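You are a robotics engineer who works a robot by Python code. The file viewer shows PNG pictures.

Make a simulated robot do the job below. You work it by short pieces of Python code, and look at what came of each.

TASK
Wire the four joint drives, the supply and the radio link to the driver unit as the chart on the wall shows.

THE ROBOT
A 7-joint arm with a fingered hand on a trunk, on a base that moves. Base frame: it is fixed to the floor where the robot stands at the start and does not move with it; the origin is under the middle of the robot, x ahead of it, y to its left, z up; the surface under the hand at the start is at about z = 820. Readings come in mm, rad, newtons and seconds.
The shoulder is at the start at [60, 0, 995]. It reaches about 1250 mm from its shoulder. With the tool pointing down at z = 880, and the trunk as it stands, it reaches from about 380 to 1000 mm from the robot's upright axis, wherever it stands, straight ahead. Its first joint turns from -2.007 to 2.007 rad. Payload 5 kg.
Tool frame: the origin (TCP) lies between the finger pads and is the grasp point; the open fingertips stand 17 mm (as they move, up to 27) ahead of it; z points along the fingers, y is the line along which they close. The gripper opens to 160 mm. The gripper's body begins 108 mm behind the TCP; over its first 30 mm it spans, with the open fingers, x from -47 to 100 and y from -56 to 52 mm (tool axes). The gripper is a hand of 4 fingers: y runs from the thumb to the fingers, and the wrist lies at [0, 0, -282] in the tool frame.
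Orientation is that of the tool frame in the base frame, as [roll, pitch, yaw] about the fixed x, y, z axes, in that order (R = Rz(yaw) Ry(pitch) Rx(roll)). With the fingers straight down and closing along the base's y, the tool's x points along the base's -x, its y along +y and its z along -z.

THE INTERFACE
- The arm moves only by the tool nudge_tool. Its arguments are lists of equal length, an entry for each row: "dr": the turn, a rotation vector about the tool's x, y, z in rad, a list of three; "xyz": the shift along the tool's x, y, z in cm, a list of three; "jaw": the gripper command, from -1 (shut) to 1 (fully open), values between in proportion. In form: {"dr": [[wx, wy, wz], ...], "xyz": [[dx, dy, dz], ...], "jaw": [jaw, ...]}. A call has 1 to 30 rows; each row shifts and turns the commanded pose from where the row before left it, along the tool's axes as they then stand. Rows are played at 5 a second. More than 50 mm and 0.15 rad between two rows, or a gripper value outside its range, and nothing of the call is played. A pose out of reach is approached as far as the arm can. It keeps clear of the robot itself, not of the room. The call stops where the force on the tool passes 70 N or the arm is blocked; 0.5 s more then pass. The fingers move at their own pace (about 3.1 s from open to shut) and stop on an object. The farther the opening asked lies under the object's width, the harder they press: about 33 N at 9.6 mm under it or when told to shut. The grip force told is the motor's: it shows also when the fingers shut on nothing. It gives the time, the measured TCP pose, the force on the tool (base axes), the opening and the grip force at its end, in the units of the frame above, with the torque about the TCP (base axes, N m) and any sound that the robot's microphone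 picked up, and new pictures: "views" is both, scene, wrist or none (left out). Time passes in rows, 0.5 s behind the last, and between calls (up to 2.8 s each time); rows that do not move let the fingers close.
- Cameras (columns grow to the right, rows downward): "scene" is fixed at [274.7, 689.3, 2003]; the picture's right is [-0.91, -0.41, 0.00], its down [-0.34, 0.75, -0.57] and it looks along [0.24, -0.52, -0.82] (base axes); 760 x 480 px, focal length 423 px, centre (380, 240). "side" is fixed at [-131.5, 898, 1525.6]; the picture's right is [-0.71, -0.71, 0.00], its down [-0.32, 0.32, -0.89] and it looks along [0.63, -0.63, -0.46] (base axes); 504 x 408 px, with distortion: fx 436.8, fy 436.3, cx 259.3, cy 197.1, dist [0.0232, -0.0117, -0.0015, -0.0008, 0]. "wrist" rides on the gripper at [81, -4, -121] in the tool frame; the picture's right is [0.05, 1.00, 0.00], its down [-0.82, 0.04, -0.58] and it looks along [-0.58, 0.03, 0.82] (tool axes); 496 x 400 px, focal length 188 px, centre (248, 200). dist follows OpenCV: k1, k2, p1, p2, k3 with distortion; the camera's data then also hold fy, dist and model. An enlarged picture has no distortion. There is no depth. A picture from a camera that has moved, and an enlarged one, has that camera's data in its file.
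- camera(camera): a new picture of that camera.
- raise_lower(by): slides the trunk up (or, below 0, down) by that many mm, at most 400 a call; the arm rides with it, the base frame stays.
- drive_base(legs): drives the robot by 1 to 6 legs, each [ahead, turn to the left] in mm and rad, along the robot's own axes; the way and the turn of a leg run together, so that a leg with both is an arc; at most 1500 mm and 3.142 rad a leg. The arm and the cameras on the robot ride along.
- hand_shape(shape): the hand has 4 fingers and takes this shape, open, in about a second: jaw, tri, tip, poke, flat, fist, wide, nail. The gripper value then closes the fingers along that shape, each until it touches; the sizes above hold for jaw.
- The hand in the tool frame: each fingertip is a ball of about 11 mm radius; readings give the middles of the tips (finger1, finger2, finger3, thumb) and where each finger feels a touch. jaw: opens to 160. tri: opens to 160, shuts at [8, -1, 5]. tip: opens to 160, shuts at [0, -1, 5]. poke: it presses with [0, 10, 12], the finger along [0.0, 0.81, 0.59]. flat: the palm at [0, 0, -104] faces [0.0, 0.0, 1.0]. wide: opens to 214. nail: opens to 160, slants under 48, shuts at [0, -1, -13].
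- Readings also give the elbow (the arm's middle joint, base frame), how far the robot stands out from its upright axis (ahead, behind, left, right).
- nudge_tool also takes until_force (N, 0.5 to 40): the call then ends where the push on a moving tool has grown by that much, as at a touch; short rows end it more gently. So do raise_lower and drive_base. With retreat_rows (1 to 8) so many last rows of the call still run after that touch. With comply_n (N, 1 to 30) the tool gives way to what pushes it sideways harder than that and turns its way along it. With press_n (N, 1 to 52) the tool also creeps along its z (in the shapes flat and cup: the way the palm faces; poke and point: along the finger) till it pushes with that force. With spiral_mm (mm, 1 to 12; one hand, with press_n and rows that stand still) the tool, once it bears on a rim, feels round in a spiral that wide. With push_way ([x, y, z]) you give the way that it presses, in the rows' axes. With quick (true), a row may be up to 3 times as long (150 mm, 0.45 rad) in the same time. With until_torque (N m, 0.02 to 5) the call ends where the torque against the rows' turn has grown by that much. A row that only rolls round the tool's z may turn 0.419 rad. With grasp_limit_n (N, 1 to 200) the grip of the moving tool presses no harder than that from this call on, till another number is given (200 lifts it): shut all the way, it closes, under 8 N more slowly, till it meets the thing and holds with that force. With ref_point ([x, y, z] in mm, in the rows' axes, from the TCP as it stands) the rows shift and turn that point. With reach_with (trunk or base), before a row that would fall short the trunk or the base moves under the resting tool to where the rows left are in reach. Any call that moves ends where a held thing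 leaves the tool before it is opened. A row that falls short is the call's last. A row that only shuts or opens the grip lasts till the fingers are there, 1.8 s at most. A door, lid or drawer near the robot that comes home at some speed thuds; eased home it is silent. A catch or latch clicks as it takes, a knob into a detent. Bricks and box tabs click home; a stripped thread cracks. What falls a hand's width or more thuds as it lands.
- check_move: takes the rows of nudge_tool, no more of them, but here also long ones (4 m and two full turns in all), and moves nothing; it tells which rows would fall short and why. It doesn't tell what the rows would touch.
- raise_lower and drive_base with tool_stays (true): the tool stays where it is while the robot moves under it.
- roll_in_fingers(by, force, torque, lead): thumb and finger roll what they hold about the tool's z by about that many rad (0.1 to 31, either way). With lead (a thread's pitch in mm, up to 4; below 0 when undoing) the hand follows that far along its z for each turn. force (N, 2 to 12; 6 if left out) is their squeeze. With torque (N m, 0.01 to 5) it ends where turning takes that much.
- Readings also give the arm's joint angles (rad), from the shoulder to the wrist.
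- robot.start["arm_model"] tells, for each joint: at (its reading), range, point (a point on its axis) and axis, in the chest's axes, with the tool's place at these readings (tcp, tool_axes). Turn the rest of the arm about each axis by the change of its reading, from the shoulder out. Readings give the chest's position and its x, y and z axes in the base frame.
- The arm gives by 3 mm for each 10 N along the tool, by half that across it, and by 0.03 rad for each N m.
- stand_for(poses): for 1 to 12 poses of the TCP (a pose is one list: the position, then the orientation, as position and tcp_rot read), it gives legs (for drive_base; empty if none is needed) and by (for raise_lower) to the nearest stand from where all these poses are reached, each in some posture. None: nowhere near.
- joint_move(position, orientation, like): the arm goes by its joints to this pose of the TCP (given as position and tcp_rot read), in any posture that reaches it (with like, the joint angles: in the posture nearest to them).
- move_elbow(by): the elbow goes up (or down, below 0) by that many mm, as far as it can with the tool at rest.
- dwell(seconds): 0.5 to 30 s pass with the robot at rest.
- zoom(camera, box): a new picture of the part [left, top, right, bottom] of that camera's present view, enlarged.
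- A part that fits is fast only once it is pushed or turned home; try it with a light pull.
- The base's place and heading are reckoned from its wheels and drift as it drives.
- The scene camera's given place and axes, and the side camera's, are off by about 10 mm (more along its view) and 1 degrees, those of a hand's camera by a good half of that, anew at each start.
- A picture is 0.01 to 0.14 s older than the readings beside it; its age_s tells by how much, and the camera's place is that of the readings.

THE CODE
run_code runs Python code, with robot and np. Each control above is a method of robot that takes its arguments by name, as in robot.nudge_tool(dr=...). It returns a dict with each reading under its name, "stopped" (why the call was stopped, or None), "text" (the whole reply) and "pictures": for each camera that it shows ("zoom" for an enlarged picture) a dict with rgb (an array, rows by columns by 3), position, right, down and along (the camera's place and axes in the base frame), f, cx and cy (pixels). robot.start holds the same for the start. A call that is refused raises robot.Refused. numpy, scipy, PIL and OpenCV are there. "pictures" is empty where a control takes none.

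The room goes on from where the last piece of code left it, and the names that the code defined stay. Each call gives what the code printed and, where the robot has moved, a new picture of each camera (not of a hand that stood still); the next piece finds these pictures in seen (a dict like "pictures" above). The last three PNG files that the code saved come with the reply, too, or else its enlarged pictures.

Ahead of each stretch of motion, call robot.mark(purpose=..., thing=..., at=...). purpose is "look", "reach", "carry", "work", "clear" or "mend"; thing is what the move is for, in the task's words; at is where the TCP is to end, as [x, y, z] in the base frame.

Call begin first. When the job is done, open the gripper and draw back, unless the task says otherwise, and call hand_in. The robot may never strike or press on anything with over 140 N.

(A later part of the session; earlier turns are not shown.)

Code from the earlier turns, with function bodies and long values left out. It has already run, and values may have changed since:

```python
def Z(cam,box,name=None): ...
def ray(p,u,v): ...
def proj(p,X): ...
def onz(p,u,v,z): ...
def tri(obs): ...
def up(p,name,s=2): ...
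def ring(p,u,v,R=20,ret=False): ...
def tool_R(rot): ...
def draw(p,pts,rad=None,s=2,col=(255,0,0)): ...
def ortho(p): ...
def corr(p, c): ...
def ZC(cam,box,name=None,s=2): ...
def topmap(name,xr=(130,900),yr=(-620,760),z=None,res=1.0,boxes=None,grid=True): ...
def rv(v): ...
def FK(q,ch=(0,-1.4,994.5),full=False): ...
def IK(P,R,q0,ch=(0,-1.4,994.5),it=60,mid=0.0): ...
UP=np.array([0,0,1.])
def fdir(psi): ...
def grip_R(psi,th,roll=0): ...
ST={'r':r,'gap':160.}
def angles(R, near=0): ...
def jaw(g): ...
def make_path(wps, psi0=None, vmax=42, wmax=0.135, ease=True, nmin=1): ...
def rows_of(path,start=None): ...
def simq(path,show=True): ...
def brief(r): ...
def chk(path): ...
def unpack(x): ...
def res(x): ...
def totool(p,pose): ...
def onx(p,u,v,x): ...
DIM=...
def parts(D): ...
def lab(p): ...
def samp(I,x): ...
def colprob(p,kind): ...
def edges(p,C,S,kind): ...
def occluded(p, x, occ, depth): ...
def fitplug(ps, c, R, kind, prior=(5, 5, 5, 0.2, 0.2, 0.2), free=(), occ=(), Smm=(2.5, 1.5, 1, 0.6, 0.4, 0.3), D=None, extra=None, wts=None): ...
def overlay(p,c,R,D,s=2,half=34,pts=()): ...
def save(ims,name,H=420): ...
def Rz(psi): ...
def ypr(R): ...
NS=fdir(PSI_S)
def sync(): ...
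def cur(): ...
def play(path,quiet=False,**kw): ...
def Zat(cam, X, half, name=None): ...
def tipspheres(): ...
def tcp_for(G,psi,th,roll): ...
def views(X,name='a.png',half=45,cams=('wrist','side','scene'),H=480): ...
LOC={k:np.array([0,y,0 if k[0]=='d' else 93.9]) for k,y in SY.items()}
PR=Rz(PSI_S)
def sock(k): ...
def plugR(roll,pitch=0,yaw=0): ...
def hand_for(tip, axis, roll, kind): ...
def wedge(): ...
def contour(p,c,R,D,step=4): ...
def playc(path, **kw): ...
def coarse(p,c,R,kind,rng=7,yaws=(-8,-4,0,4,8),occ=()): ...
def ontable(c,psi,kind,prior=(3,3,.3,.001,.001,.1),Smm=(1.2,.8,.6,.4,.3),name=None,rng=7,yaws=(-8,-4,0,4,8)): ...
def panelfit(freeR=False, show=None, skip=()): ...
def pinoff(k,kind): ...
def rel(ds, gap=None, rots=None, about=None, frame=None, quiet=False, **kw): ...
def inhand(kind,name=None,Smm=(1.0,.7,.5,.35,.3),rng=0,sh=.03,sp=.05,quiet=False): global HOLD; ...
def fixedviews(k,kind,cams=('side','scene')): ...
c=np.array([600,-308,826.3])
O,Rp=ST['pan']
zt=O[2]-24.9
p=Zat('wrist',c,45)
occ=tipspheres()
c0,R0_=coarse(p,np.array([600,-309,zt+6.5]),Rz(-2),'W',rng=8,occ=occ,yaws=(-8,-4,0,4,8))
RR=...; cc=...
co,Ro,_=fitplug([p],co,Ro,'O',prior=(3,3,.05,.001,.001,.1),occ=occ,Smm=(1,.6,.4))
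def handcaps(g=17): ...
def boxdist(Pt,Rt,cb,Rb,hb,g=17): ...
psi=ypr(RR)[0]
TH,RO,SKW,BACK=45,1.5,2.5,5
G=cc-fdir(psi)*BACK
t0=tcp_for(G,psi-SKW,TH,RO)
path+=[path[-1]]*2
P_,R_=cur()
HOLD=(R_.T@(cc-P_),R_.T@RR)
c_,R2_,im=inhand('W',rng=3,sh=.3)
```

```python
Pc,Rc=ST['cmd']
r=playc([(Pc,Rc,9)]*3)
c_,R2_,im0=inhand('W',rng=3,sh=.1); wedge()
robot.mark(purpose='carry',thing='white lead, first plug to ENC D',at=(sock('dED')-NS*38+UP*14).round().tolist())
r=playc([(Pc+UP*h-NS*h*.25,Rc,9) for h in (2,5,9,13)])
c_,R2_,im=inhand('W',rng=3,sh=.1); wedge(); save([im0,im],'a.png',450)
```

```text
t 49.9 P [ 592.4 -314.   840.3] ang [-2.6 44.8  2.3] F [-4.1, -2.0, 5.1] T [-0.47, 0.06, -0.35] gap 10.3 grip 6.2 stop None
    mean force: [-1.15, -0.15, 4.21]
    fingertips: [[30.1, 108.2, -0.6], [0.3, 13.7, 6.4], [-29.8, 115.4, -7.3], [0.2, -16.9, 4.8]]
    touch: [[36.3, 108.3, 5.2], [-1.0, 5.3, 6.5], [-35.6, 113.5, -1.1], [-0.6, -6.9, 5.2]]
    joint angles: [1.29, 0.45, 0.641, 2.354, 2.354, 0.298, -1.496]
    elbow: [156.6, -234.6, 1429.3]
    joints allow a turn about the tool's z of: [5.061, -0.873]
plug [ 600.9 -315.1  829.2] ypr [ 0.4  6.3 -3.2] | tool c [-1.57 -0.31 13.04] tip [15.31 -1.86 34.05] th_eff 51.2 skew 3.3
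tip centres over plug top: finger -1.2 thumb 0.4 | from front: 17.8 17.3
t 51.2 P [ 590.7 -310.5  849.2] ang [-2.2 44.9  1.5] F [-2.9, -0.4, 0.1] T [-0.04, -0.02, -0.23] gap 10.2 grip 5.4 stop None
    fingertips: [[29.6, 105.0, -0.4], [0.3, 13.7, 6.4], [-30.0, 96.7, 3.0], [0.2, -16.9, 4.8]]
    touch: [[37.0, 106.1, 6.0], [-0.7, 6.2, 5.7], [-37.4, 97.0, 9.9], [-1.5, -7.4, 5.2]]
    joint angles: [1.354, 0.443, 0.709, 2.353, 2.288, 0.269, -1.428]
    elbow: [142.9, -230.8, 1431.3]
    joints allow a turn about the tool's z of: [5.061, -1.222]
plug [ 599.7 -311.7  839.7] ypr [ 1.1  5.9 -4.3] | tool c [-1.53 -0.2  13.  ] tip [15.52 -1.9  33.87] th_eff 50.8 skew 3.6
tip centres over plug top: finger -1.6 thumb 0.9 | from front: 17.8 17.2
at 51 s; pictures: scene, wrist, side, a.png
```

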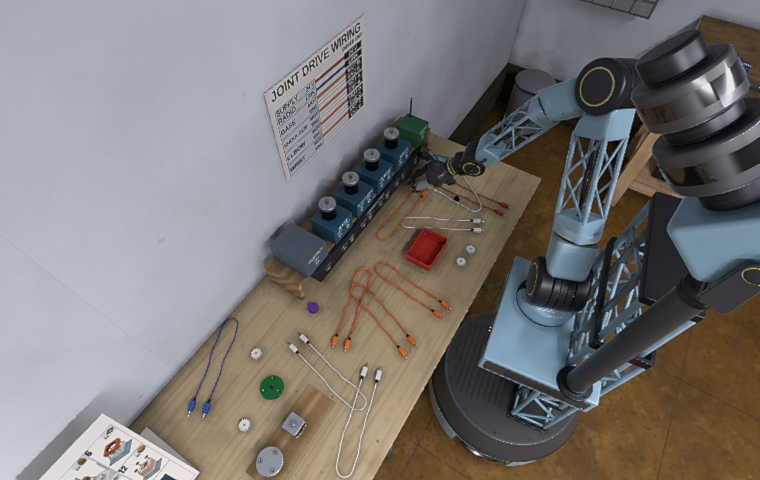

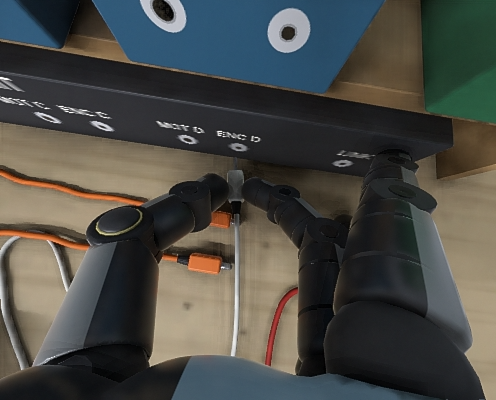

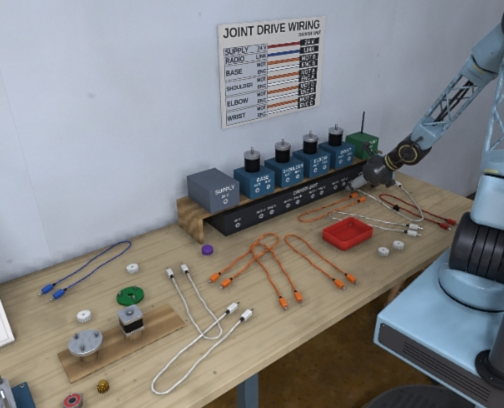

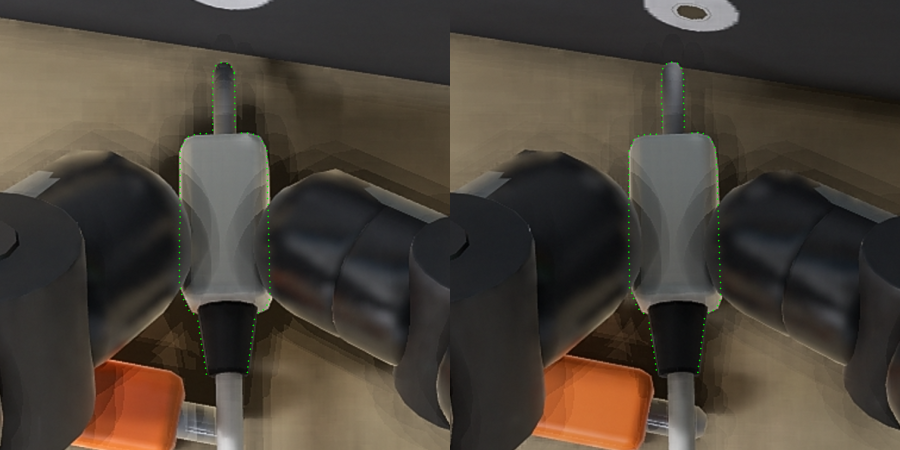

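```python
panelfit(); O,Rp=ST['pan']
Pt,ps_,th_,ro_=hand_for(O+Rp@(LOC['dED']+[-3.5,0,0]),Rp[:,0],8,'W'); print(Pt,ps_,th_)
P_,R_=cur(); a0=angles(R_)
path=make_path([((P_+Pt)/2-NS*1.5,(a0[0]+ps_)/2,(a0[1]+th_)/2,5,9),(Pt,ps_,th_,ro_,9)],vmax=5,wmax=.05); chk(path)
r=play(path)
cc,RR,im=inhand('W',rng=2); wedge(); panelfit(); e,a=pinoff('dED','W'); save([im]+fixedviews('dED','W'),'a.png',450)
```

```text
panel shift [-0.62 -1.07  0.25] turn [-0.08  0.01 -0.06] R 7.14 WM:29/0.03 WE:48/0.06 dMC:48/0.03 dEC:48/0.03 dMD:48/0.03 dED:48/0.03 dLK:48/0.02
[ 592.9388 -306.8984  853.9968] -11.534849220198828 51.25178121866404
7 rows; every row is in reach
fingertips at the last pose, as now bent (base frame): [[591.0, -410.0, 893.0], [594.0, -321.0, 853.0], [557.0, -400.0, 843.0], [599.0, -290.0, 850.0]]
t 53.4 P [ 593.4 -305.8  855.2] ang [-11.1  50.8   7.8] F [-0.4, 0.7, 0.4] T [0.0, 0.01, 0.0] gap 10.4 grip 3.3 stop None
    fingertips: [[29.7, 111.5, -3.9], [-0.4, 14.5, 5.9], [-29.8, 110.5, -4.1], [-0.1, -17.7, 4.1]]
    touch: [-, [-1.4, 5.8, 6.2], -, [-0.4, -7.0, 6.0]]
    joint angles: [1.073, 0.382, 0.48, 2.457, 2.868, 0.52, -1.843]
    elbow: [184.1, -185.0, 1445.0]
    joints allow a turn about the tool's z of: [4.712, 0.0]
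    off aim [-0.48  0.97  0.28] [0.18 0.36 0.3 ]
plug [ 601.5 -308.5  844.8] ypr [ -6.7   1.5 -11. ] | tool c [-1.48 -0.49 13.28] tip [15.18 -2.7  34.4 ] th_eff 51.7 skew 4.7
tip centres over plug top: finger -1.9 thumb 1.3 | from front: 19.3 17.9
panel shift [-1.81 -1.07  0.59] turn [-0.01  0.11 -0.08] R 7.14 WM:42/0.04 WE:48/0.06 dMC:48/0.03 dEC:48/0.03 dMD:48/0.03 dED:46/0.03 dLK:48/0.02
dED pin tip: in -2.66 left 1.76 up -0.98 | yaw 1.3 pitch(up) -1.4
at 53 s; pictures: scene, wrist, side, a.png
```

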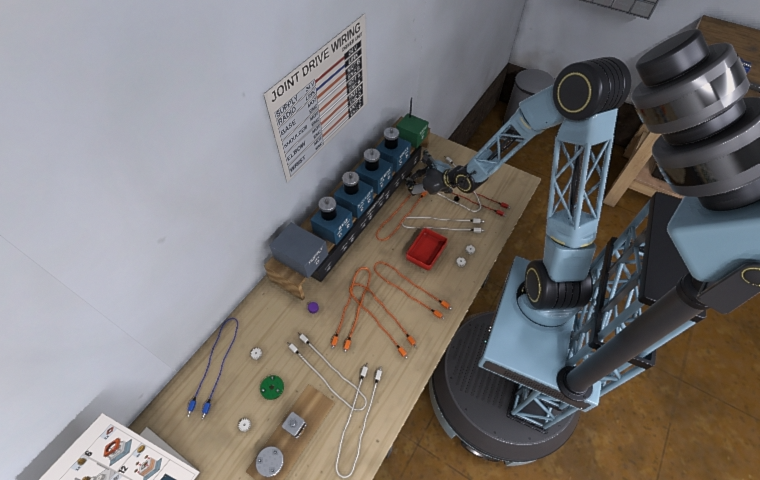

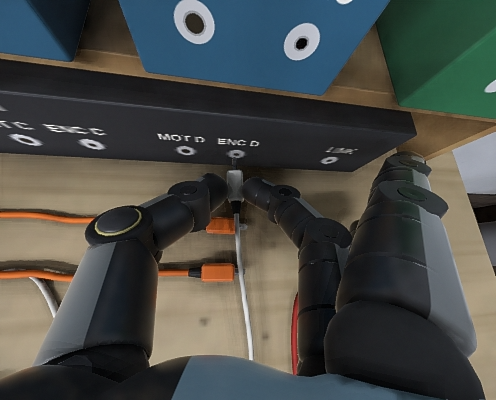

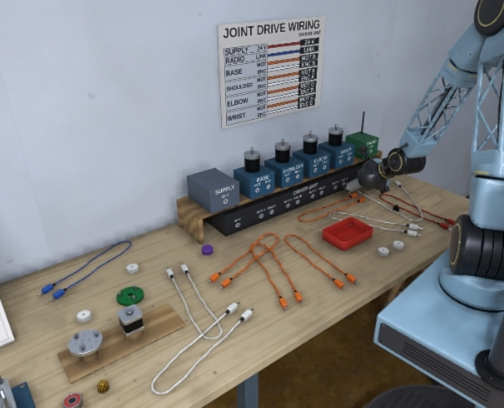

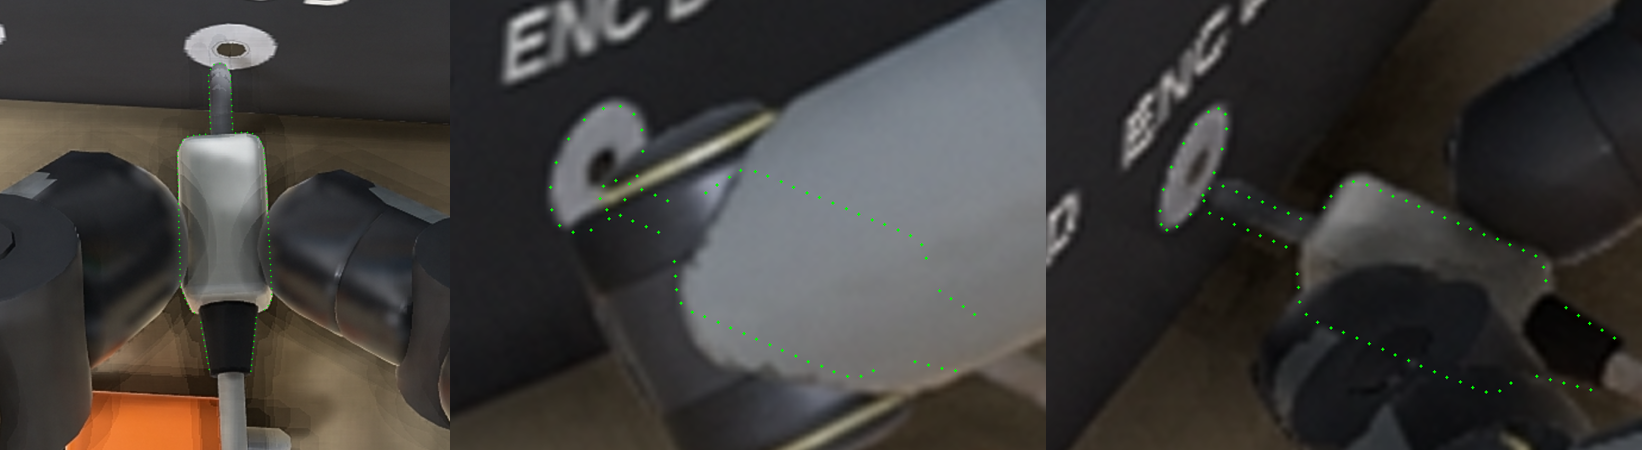

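```python
robot.mark(purpose='work',thing='plug the white lead into ENC D',at=(cur()[0]+NS*16.5).round().tolist())
P_,R_=cur()
ds=[[.2,-1.0,.3],[.8,-1.76,.4]]+[[x,-1.76,.4] for x in (2,4,6,8,10,12,14,16,17.5)]
print(robot.check_move(**rows_of([(P_+PR@np.array(d),R_,5.5) for d in ds]))['text'])
r=rel(ds,gap=5.5,until_force=6)
cc,RR,im=inhand('W',rng=3); panelfit(skip=('dED',)); e,a=pinoff('dED','W'); save([im]+fixedviews('dED','W'),'a.png',450)
```

```text
every row is in reach
fingertips at the last pose, as now bent (base frame): [[604.0, -419.0, 897.0], [611.0, -326.0, 854.0], [567.0, -416.0, 850.0], [616.0, -294.0, 851.0]]
t 55.8 P [ 598.1 -309.3  855.4] ang [-10.9  50.8   7.8] F [0.3, 0.1, -0.7] T [-0.03, -0.01, 0.01] gap 11.2 grip 8.6 stop None
    fingertips: [[30.0, 99.2, 2.6], [0.6, 14.1, 4.1], [-30.4, 93.9, 4.1], [0.2, -17.7, 4.2]]
    touch: [-, [-0.9, 5.8, 5.9], -, [-1.7, -7.0, 4.5]]
    joint angles: [1.068, 0.384, 0.478, 2.445, 2.866, 0.51, -1.84]
    elbow: [184.6, -186.6, 1443.2]
    joints allow a turn about the tool's z of: [4.712, 0.0]
    F panel [ 0.3  0.1 -0.7]
plug [ 607.4 -311.9  846.3] ypr [ -7.3   3.6 -11.6] | tool c [-2.   -0.58 13.08] tip [13.79 -2.58 34.89] th_eff 54.1 skew 4.2
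panel shift [-0.15 -1.7   1.14] turn [ 0.02 -0.08 -0.02] R 7.13 WM:48/0.04 WE:48/0.05 dMC:48/0.03 dEC:48/0.04 dMD:48/0.03 dLK:48/0.02
dED pin tip: in 1.80 left -0.42 up -0.95 | yaw 0.5 pitch(up) -3.7
at 56 s; pictures: scene, wrist, side, a.png
```

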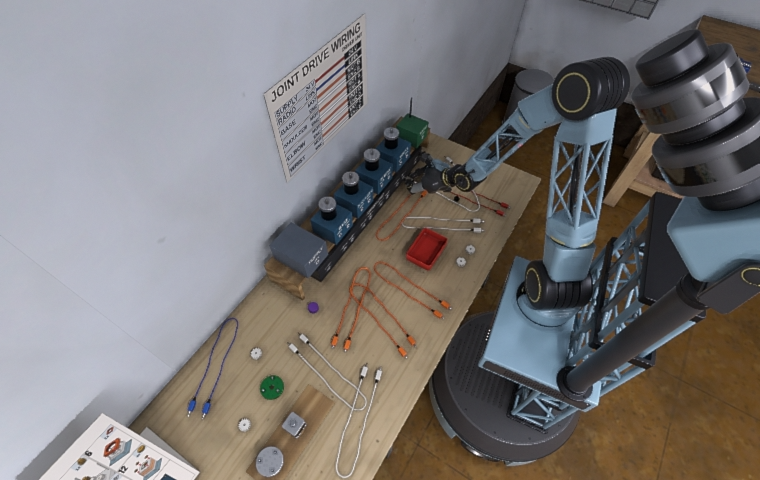

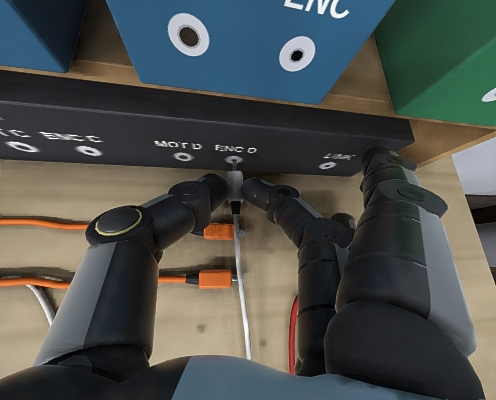

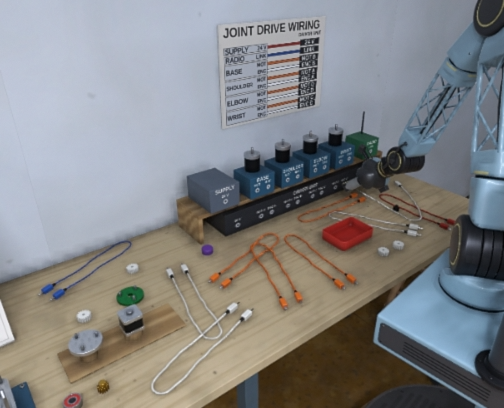

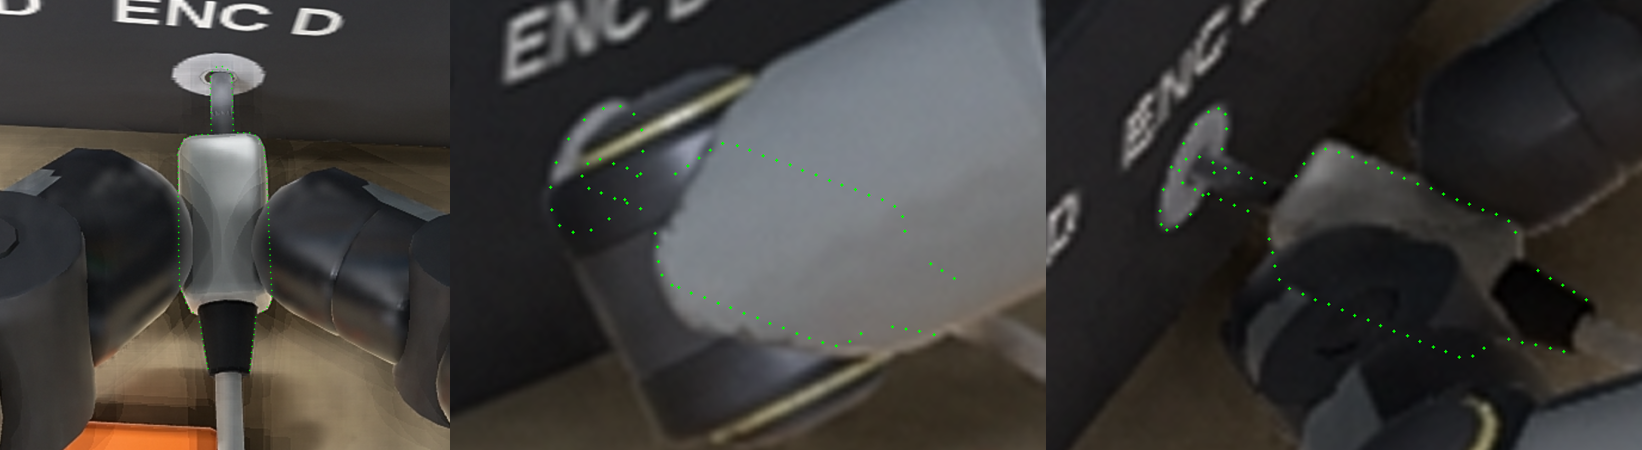

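```python
print(ST['r']['text'])
P_,R_=cur()
rows=rows_of([(P_+PR@np.array(d),R_,5.5) for d in ds]); print(np.round(rows['xyz'],2))
print(robot.check_move(**rows_of([(P_+NS*x,R_,5.5) for x in (4,8,13)]))['text'])
```

```text
t: 55.8
position: [598.1, -309.3, 855.4]
tcp_rot: [2.928, -0.876, -0.026]
force: [0.3, 0.1, -0.7]
ft_torque: [-0.03, -0.01, 0.01]
finger_gap: 11.2
finger_force: 8.6
shape: tip
fingertips: [[30.0, 99.2, 2.6], [0.6, 14.1, 4.1], [-30.4, 93.9, 4.1], [0.2, -17.7, 4.2]]
touch: [-, [-0.9, 5.8, 5.9], -, [-1.7, -7.0, 4.5]]
joint angles: [1.068, 0.384, 0.478, 2.445, 2.866, 0.51, -1.84]
elbow: [184.6, -186.6, 1443.2]
joints allow a turn about the tool's z of: [4.712, 0.0]
trunk travel left (down, up): [-350.0, 640.0]
robot x, y, heading: [1.0, 0.1, -0.001]
stands out: [626.0, 310.0, 350.0, 421.0]
chest position: [-0.4, -0.3, 996.3]
chest axes: [[1.0, 0.0, -0.0001], [0.0, 1.0, 0.0001], [0.0001, -0.0001, 1.0]]
[[ 0.03  0.1   0.01]
 [ 0.04  0.07  0.05]
 [ 0.08 -0.01  0.09]
 [ 0.13 -0.01  0.15]
 [ 0.13 -0.01  0.15]
 [ 0.13 -0.01  0.15]
 [ 0.13 -0.01  0.15]
 [ 0.13 -0.01  0.15]
 [ 0.13 -0.01  0.15]
 [ 0.13 -0.01  0.15]
 [ 0.1  -0.01  0.12]]
would fall short: row 1, 2, 3 (row 1: the arm would meet the robot's body; short by 4.0 mm and 0.0 rad; another posture of the arm reaches the last pose; with reach_with the robot looks for a place from which the rows are in reach)
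fingertips at the last pose, as now bent (base frame): [[614.0, -408.0, 891.0], [613.0, -325.0, 855.0], [578.0, -402.0, 843.0], [618.0, -294.0, 852.0]]
at 56 s; pictures: scene, wrist, side
```

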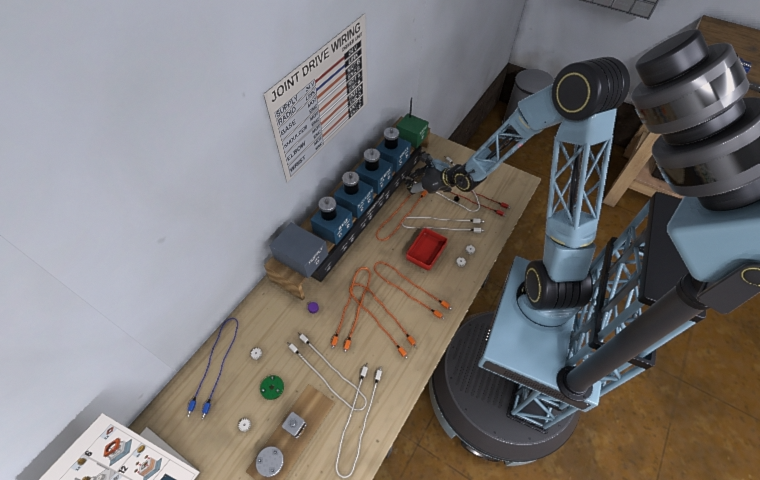

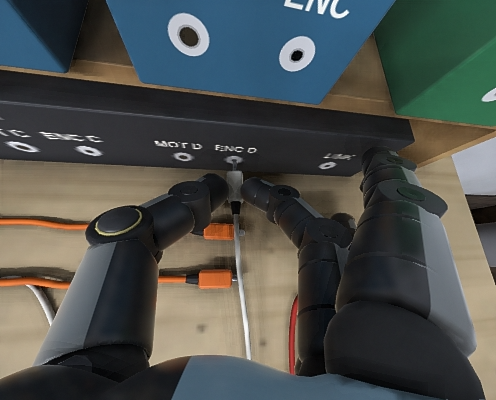

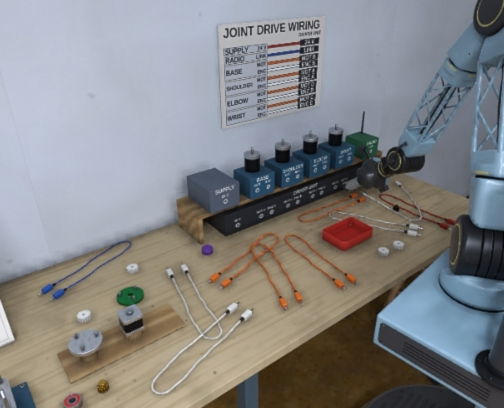

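```python
q=np.array(ST['r']['joint angles']); ch=np.array([0,-.5,995.5]); P_,R_=FK(q,ch)
for dq in (0,.1,.2,.3,.4):
    q1=q.copy(); q1[0]+=dq; q1[2]+=dq*.7
    q2,e=IK(P_,R_,q1,ch); print(q2.round(2),FK(q2,ch,True)[2][3].round(0),round(e,4))
```

```text
[ 1.07  0.38  0.48  2.44  2.87  0.51 -1.84] [ 185. -186. 1444.] 0.0
[ 1.06  0.38  0.47  2.45  2.86  0.51 -1.84] [ 185. -185. 1444.] 0.0001
[ 1.06  0.38  0.47  2.45  2.86  0.51 -1.84] [ 185. -185. 1444.] 0.0001
[ 1.06  0.38  0.47  2.45  2.86  0.51 -1.84] [ 185. -185. 1444.] 0.0001
[ 1.06  0.38  0.47  2.45  2.86  0.51 -1.84] [ 185. -185. 1444.] 0.0001
at 56 s; pictures: none, as the robot has not moved
```

```python
def nullstep(q,ch,s,prev=None):
    p,r,pts,axs=FK(q,ch,True); J=np.vstack([np.cross(axs,p-pts).T/300,axs.T]); n=np.linalg.svd(J)[2][-1]
    if prev is None: n=n*np.sign(n[4])
    elif n@prev<0: n=-n
    return q+n*s,n
for sg in (-1,1):
    q1=q.copy(); n=None
    for i in range(31):
        q1,n=nullstep(q1,ch,sg*.03,n)
        if i%6==0: print(sg,q1.round(2),FK(q1,ch,True)[2][3].round(0))
```

```text
-1 [ 1.05  0.38  0.46  2.45  2.86  0.51 -1.83] [ 186. -183. 1445.]
-1 [ 0.95  0.37  0.35  2.45  2.8   0.52 -1.74] [ 197. -168. 1447.]
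-1 [ 0.85  0.35  0.24  2.45  2.74  0.54 -1.67] [ 208. -153. 1449.]
-1 [ 0.74  0.35  0.12  2.45  2.69  0.56 -1.6 ] [ 218. -139. 1450.]
-1 [ 0.64  0.34  0.    2.45  2.65  0.57 -1.54] [ 228. -125. 1451.]
-1 [ 0.53  0.35 -0.12  2.45  2.61  0.59 -1.47] [ 239. -110. 1451.]
1 [ 1.08  0.39  0.5   2.44  2.88  0.51 -1.85] [ 183. -188. 1443.]
1 [ 1.18  0.41  0.6   2.44  2.94  0.5  -1.94] [ 171. -204. 1440.]
1 [ 1.26  0.43  0.7   2.44  3.02  0.49 -2.04] [ 159. -221. 1434.]
1 [ 1.34  0.47  0.79  2.44  3.09  0.49 -2.14] [ 147. -238. 1428.]
1 [ 1.41  0.5   0.88  2.44  3.18  0.48 -2.25] [ 135. -256. 1420.]
1 [ 1.47  0.54  0.95  2.44  3.26  0.49 -2.37] [ 122. -274. 1411.]
at 56 s; pictures: none, as the robot has not moved
```

```python
r=robot.move_elbow(by=8); ST['r']=r; brief(r); sync()
P_,R_=cur()
print(robot.check_move(**rows_of([(P_+NS*x,R_,5.5) for x in (2,4,6,8,10,12,14)]))['text'])
cc,RR,im=inhand('W',rng=2); panelfit(skip=('dED',)); e,a=pinoff('dED','W'); save([im]+fixedviews('dED','W'),'a.png',450)
```

```text
t 56.3 P [ 598.1 -309.3  855.3] ang [-10.9  50.8   7.8] F [0.1, -0.2, -0.1] T [-0.01, 0.02, 0.04] gap 11.2 grip 8.6 stop None
    fingertips: [[30.0, 99.2, 2.6], [0.6, 14.1, 4.1], [-30.4, 93.9, 4.1], [0.2, -17.7, 4.2]]
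    touch: [-, [-1.2, 5.6, 5.5], -, [-0.6, -6.5, 4.5]]
    joint angles: [1.068, 0.384, 0.478, 2.445, 2.866, 0.51, -1.84]
    elbow: [184.6, -186.6, 1443.2]
every row is in reach
fingertips at the last pose, as now bent (base frame): [[615.0, -408.0, 891.0], [613.0, -325.0, 856.0], [578.0, -402.0, 844.0], [619.0, -295.0, 852.0]]
plug [ 607.4 -311.9  846.4] ypr [ -7.3   3.2 -12. ] | tool c [-1.97 -0.58 13.04] tip [13.97 -2.57 34.74] th_eff 53.7 skew 4.2
panel shift [-0.14 -1.7   1.14] turn [ 0.02 -0.07 -0.02] R 7.13 WM:48/0.04 WE:48/0.05 dMC:48/0.03 dEC:48/0.04 dMD:48/0.03 dLK:48/0.02
dED pin tip: in 1.79 left -0.38 up -0.72 | yaw 0.6 pitch(up) -3.3
at 56 s; pictures: scene, wrist, side, a.png
```

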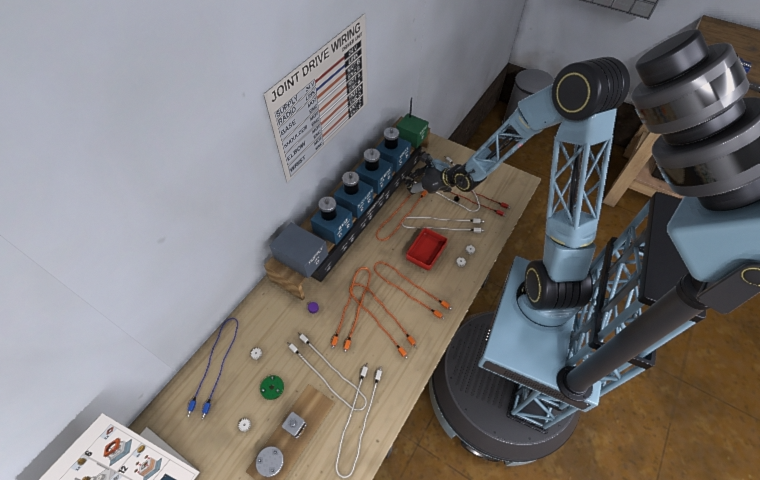

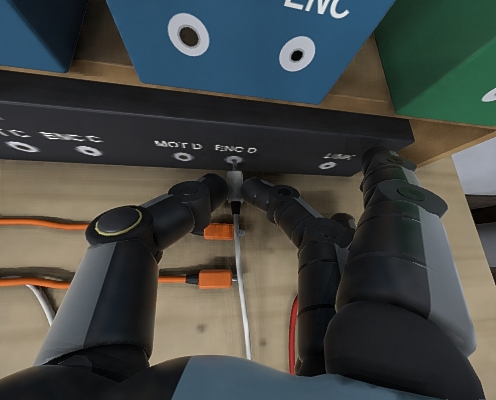

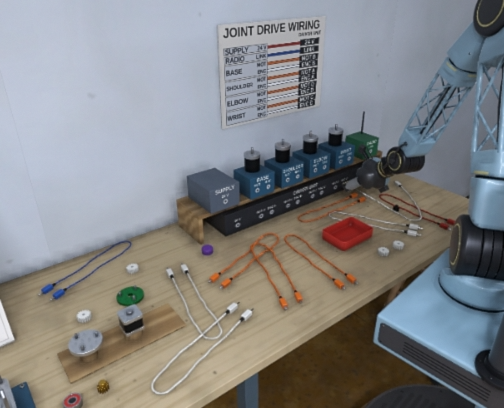

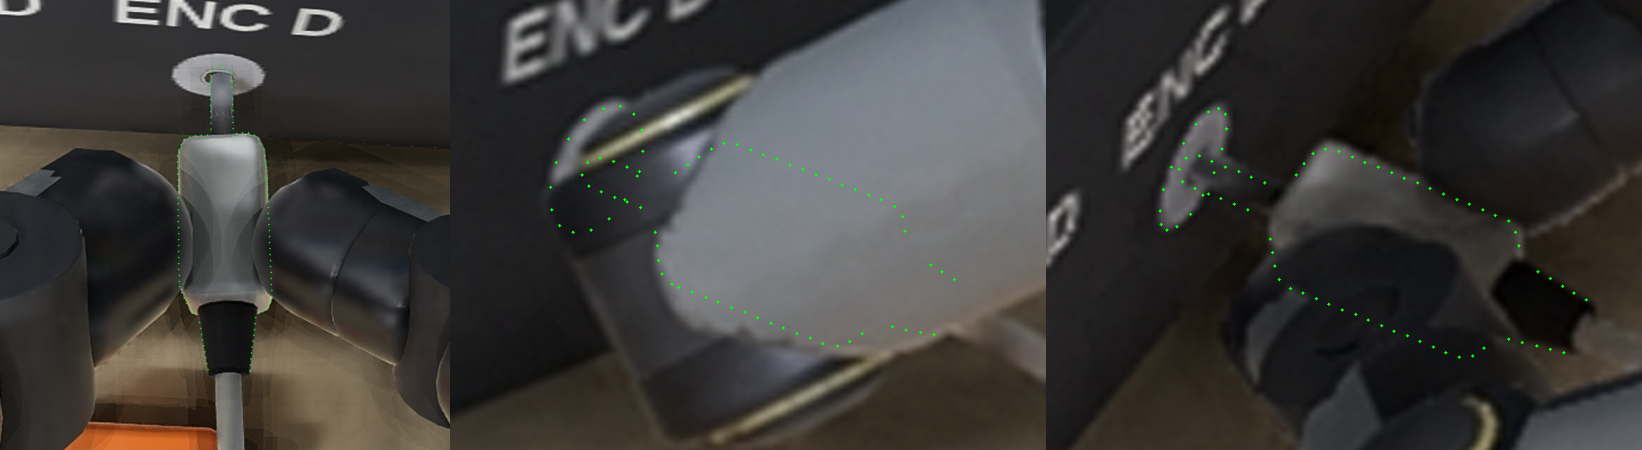

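```python
xs=(1.5,3.5,5.5,7.5,9.5,11.5,13,14.5); tip=cc+RR[:,0]*27
r=rel([[x,.2,0] for x in xs],rots=[[0,0,min(.8,.15*x)] for x in xs],about=cc,until_force=8)
cc,RR,im=inhand('W',rng=2); panelfit(skip=('dED',)); e,a=pinoff('dED','W'); save([im]+fixedviews('dED','W'),'a.png',450)
```

```text
t 58.2 P [ 604.7 -309.8  855.8] ang [-10.3  50.8   7.5] F [-2.7, 0.6, 0.2] T [0.0, 0.0, 0.01] gap 9.9 grip 19.7 stop stopped in row 7: the force on the tool changed by as much as was asked; the commanded pose now lies on the row's line, as far along as the tool got
    fingertips: [[30.0, 99.2, 2.6], [0.6, 14.1, 4.1], [-30.4, 93.9, 4.1], [0.1, -16.8, 3.8]]
    touch: [-, [-0.3, 5.4, 4.8], -, [-0.8, -6.9, 5.9]]
    joint angles: [1.072, 0.393, 0.482, 2.431, 2.84, 0.499, -1.824]
    elbow: [187.3, -189.0, 1443.0]
    joints allow a turn about the tool's z of: [4.887, 0.0]
    stopped in row 7: the force on the tool changed by as much as was asked; the commanded pose now lies on the row's line, as far along as the tool got
    F panel [-2.8  0.2  0.2]
plug [ 611.6 -312.   846. ] ypr [ -6.8  -0.4 -11. ] | tool c [-2.24 -0.03 11.88] tip [15.04 -1.66 32.56] th_eff 50.1 skew 3.5
panel shift [-1.15 -1.76 -0.29] turn [ 0.05  0.05 -0.01] R 7.13 WM:48/0.04 WE:48/0.05 dMC:48/0.03 dEC:48/0.04 dMD:48/0.03 dLK:48/0.03
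dED pin tip: in 7.13 left 0.28 up 2.11 | yaw 1.0 pitch(up) 0.5
at 58 s; pictures: scene, wrist, side, a.png
```

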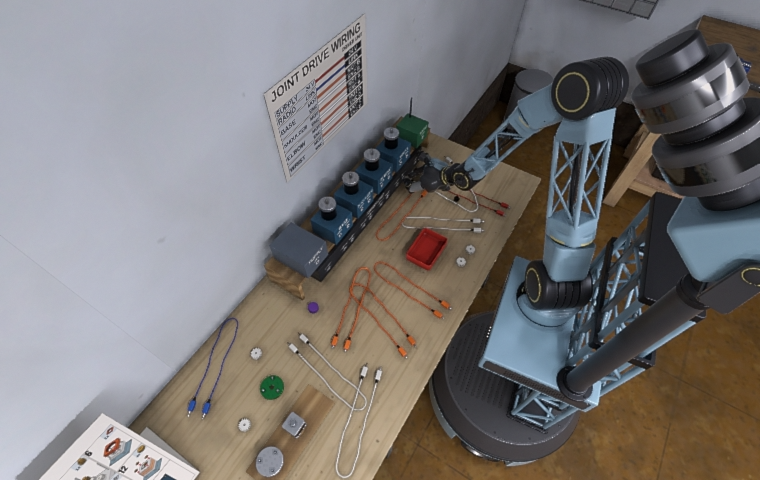

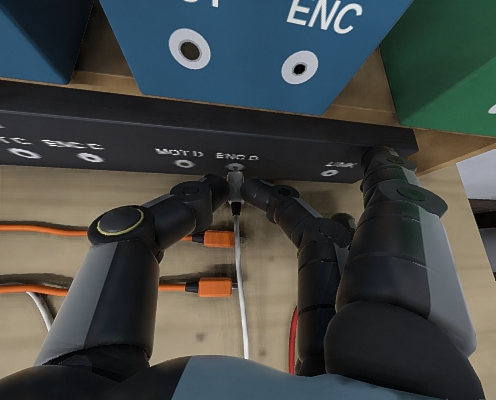

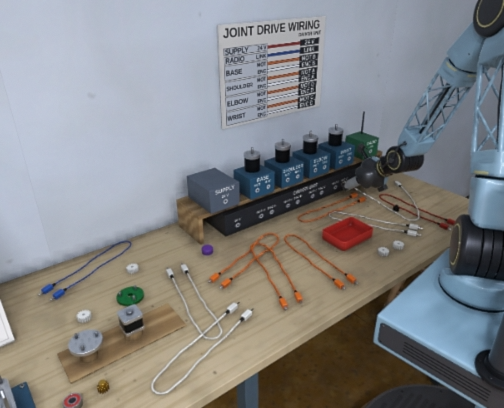

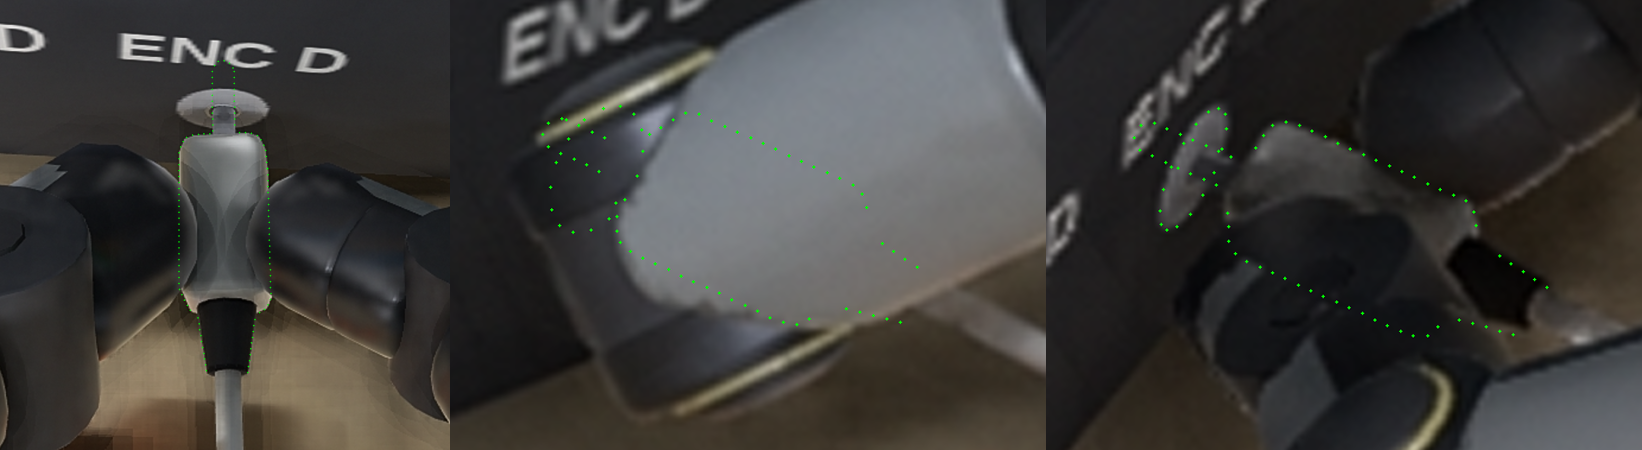

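```python
def inserted(k,kind,name=None,c0=None,R0_=None,hand=True,quiet=False):
    # pose of a plug whose pin is in socket k: axis through the hole's middle
    global HOLD
    O,Rp=ST['pan']; S=O+Rp@LOC[k]; P_,R_=cur()
    if c0 is None: c0=P_+R_@HOLD[0]; R0_=R_@HOLD[1]
    p=Zat('wrist',c0,36); occ=tipspheres(); D=dict(DIM[kind])
    def ex(c,R):
        t=((S-c)@Rp[:,0])/(R[:,0]@Rp[:,0]); x=Rp.T@(c+R[:,0]*t-S); return x[1:]/.03
    out=(S-c0)@Rp[:,0]-13; D['lp']=float(np.clip(out,D['rp']+.1,D['lp']))
    import builtins
    global contour
    keep=contour
    def cont2(p,c,R,D,step=4):
        C=keep(p,c,R,D,step); return C[C[:,0]!=1]
    contour=cont2
    try:
        c1,R1=coarse(p,c0,R0_,kind,rng=3,occ=occ,yaws=(-3,0,3))
        cc,RR,_=fitplug([p],c1,R1,kind,prior=(2,2,2,.03,.015,.1),occ=occ,Smm=(1,.7,.5,.35,.3),extra=ex,D=D)
        im=overlay(p,cc,RR,D)
    finally: contour=keep
    gap=(S-cc-RR[:,0]*13)@Rp[:,0]; a=Rp.T@RR[:,0]
    if hand: HOLD=(R_.T@(cc-P_),R_.T@RR)
    if not quiet: print(k,'body to face %.2f mm | yaw %.1f pitch(up) %.1f'%(gap,np.degrees(np.arctan2(a[1],a[0])),np.degrees(np.arcsin(a[2]))),'tool c',(R_.T@(cc-P_)).round(2))
    return gap,im
g,im=inserted('dED','W'); wedge(); save([im]+fixedviews('dED','W',('scene',)),'a.png',450)
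```

```text
dED body to face 6.11 mm | yaw 1.0 pitch(up) -0.4 tool c [-3.1  -0.13 13.56]
tip centres over plug top: finger 1.3 thumb 3.3 | from front: 18.9 17.5
at 58 s; pictures: a.png
```

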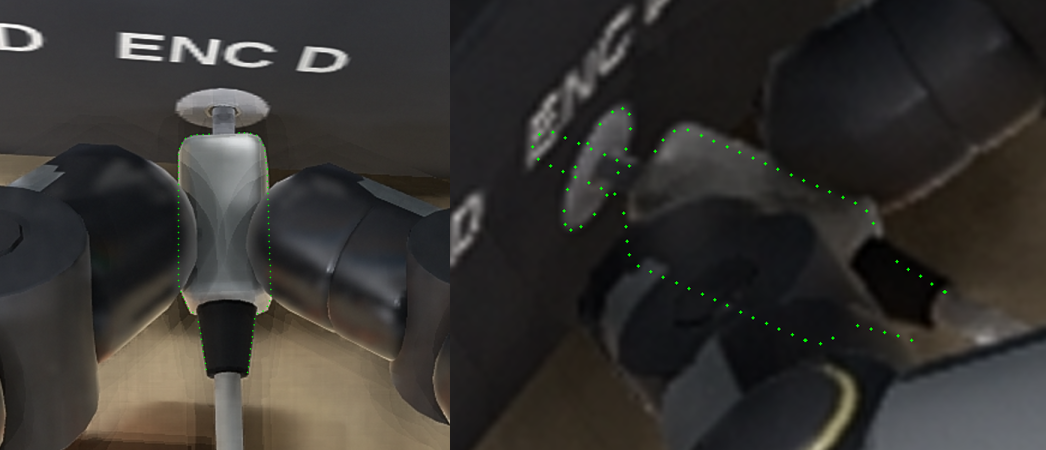

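```python
r=rel([[.3,0,-.8],[1.2,0,-1.3],[2.7,0,-1.3],[4.2,0,-1.3],[5.7,0,-1.3],[7.2,0,-1.3],[8.7,0,-1.3],[10,0,-1.3]],until_force=12)
panelfit(skip=('dED',)); g,im=inserted('dED','W'); wedge(); save([im]+fixedviews('dED','W',('scene',)),'a.png',450)
```

```text
t 60.2 P [ 606.9 -308.8  855.5] ang [-10.6  51.    7.5] F [-6.4, -0.1, 0.0] T [-0.04, -0.06, -0.16] gap 10.3 grip 17.6 stop stopped in row 8: the force on the tool changed by as much as was asked; the commanded pose now lies on the row's line, as far along as the tool got
    fingertips: [[30.3, 100.1, 2.2], [0.6, 14.1, 4.1], [-30.4, 93.9, 4.1], [0.1, -16.8, 3.8]]
    touch: [[36.4, 100.2, 9.8], [-0.7, 6.3, 5.0], -, [-1.4, -6.9, 5.2]]
    joint angles: [1.051, 0.393, 0.466, 2.429, 2.854, 0.504, -1.824]
    elbow: [187.0, -187.5, 1443.0]
    joints allow a turn about the tool's z of: [4.712, 0.0]
    stopped in row 8: the force on the tool changed by as much as was asked; the commanded pose now lies on the row's line, as far along as the tool got
    F panel [-6.3 -1.   0. ]
panel shift [-0.69 -1.24 -0.56] turn [ 0.02  0.01 -0.01] R 7.13 WM:48/0.04 WE:48/0.05 dMC:48/0.03 dEC:48/0.04 dMD:48/0.02 dLK:48/0.02
dED body to face 4.45 mm | yaw 0.3 pitch(up) -0.5 tool c [-3.01  0.28 12.9 ]
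tip centres over plug top: finger 0.8 thumb 2.8 | from front: 18.3 17.2
at 60 s; pictures: scene, wrist, side, a.png
```

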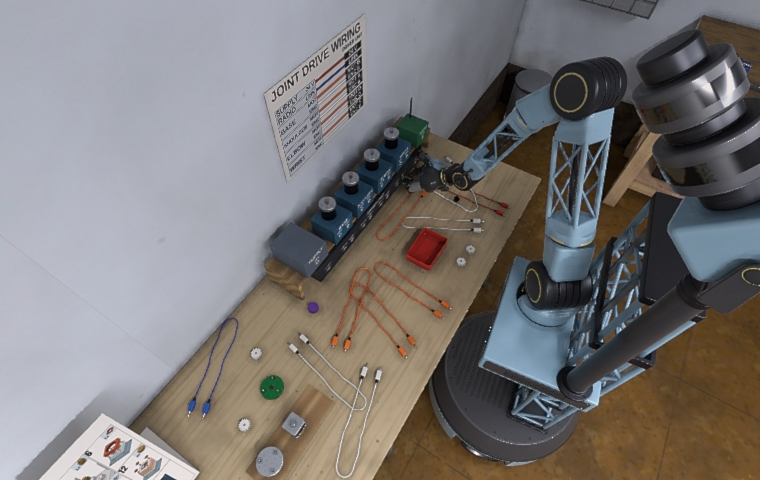

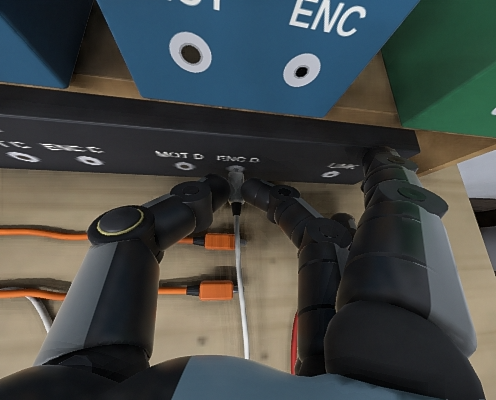

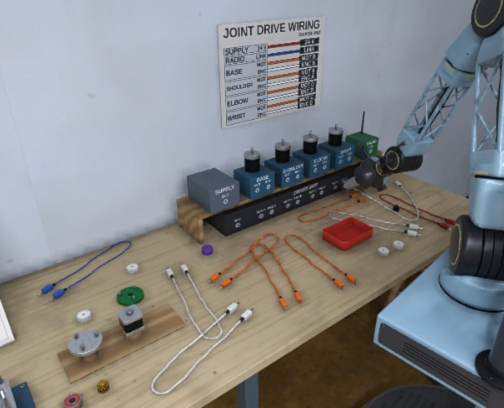

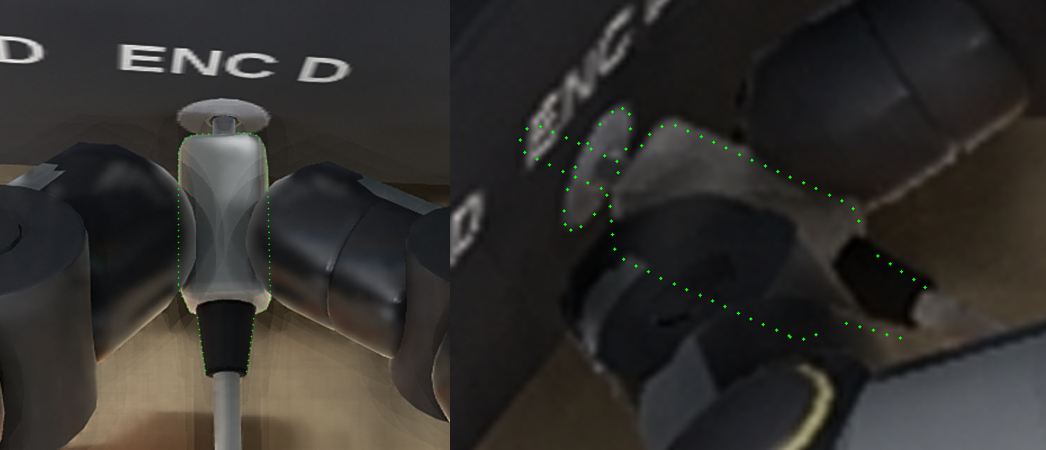

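```python
xs=(2,4,6,8,9.5,11,12.5,14)
r=rel([[x,0,-.3] for x in xs],rots=[[0,0,min(.6,.1*x)] for x in xs],until_force=19)
panelfit(skip=('dED',)); g,im=inserted('dED','W'); wedge(); save([im]+fixedviews('dED','W',('scene',)),'a.png',450)
```

```text
t 62.2 P [ 607.  -309.1  855.6] ang [-10.7  51.    7.3] F [-9.0, 0.8, 0.1] T [-0.03, -0.06, -0.25] gap 10.4 grip 19.6 stop stopped in row 7: the force on the tool changed by as much as was asked; the commanded pose now lies on the row's line, as far along as the tool got
    fingertips: [[30.5, 100.5, 2.3], [0.6, 14.1, 4.1], [-30.4, 93.9, 4.1], [-0.1, -16.2, 2.7]]
    touch: [[35.5, 99.8, 8.6], [-1.2, 7.2, 5.1], -, [-1.8, -6.9, 5.2]]
    joint angles: [1.045, 0.393, 0.459, 2.426, 2.843, 0.503, -1.81]
    elbow: [193.8, -184.8, 1442.2]
    joints allow a turn about the tool's z of: [4.887, 0.0]
    stopped in row 7: the force on the tool changed by as much as was asked; the commanded pose now lies on the row's line, as far along as the tool got
    F panel [-9.  -0.4  0.1]
panel shift [-1.43 -0.76 -0.29] turn [0.08 0.04 0.  ] R 7.13 WM:48/0.04 WE:48/0.05 dMC:48/0.03 dEC:48/0.03 dMD:48/0.03 dLK:48/0.02
dED body to face 3.96 mm | yaw 1.0 pitch(up) -1.0 tool c [-3.25  0.24 12.7 ]
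tip centres over plug top: finger 0.9 thumb 3.4 | from front: 18.3 17.7
at 62 s; pictures: scene, wrist, side, a.png
```

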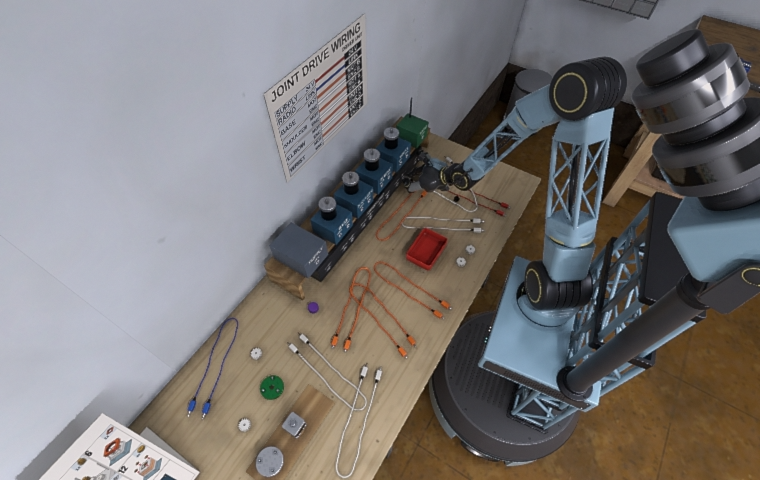

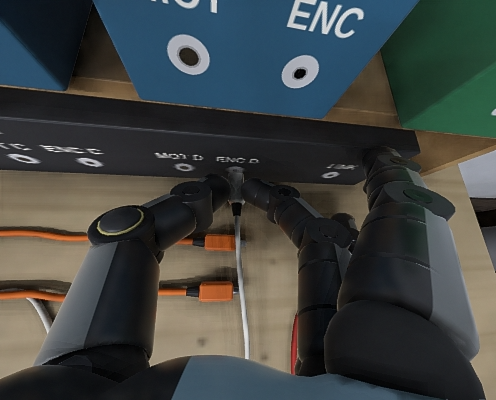

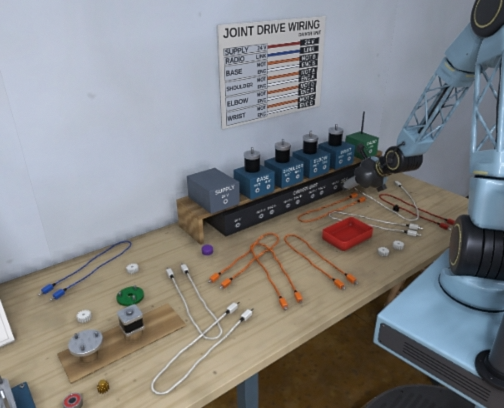

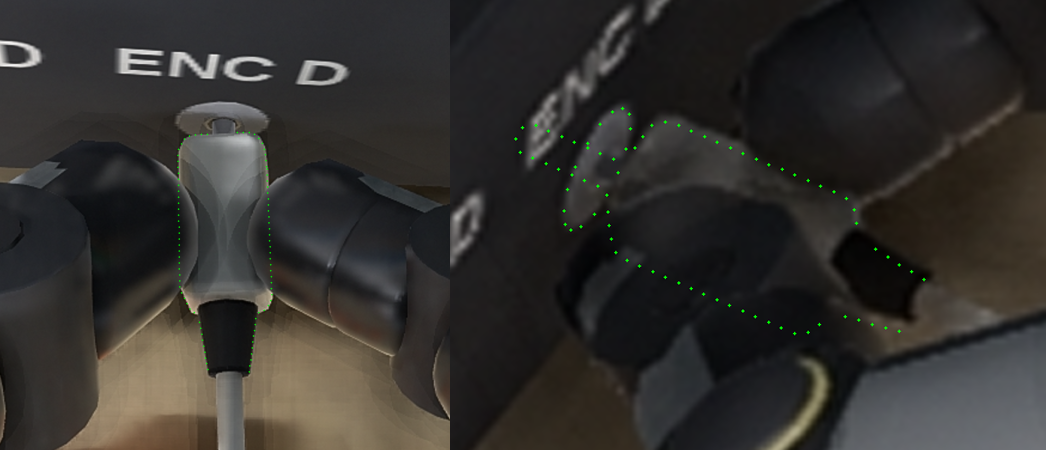

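```python
P_,R_=cur(); cpl=P_+R_@HOLD[0]; Rpl=R_@HOLD[1]; O,Rp=ST['pan']; cloc=Rp.T@(cpl-O); Rloc=Rp.T@Rpl
r=rel([[-2.5,0,0],[-2.5,0,0],[-4,0,-3],[-5,0,-6]],gap=[5.5,18,18,18])
panelfit(skip=('dED',)); O,Rp=ST['pan']
g,im=inserted('dED','W',c0=O+Rp@cloc,R0_=Rp@Rloc); wedge(); save([im]+fixedviews('dED','W',('scene','side')),'a.png',450)
```

```text
t 64.1 P [ 603.6 -307.4  849.9] ang [-9.8 51.3  7.7] F [0.3, 0.9, -1.0] T [0.03, 0.0, -0.02] gap 17.3 grip 0.2 stop None
    fingertips: [[30.1, 101.3, 2.2], [-0.3, 17.6, 6.2], [-30.3, 95.9, 4.1], [0.0, -20.2, 4.0]]
    joint angles: [1.049, 0.407, 0.452, 2.435, 2.819, 0.529, -1.819]
    elbow: [192.5, -193.9, 1436.8]
    joints allow a turn about the tool's z of: [4.887, 0.0]
    F panel [ 0.2  0.9 -1. ]
panel shift [-0.37 -0.92  1.49] turn [ 0.06 -0.02 -0.07] R 7.13 WM:44/0.04 WE:48/0.05 dMC:48/0.03 dEC:48/0.04 dMD:48/0.02 dLK:48/0.02
dED body to face 4.27 mm | yaw -0.1 pitch(up) -0.0 tool c [ 3.59  0.57 11.53]
tip centres over plug top: finger -7.3 thumb -3.2 | from front: 20.1 20.4
at 64 s; pictures: scene, wrist, side, a.png
```

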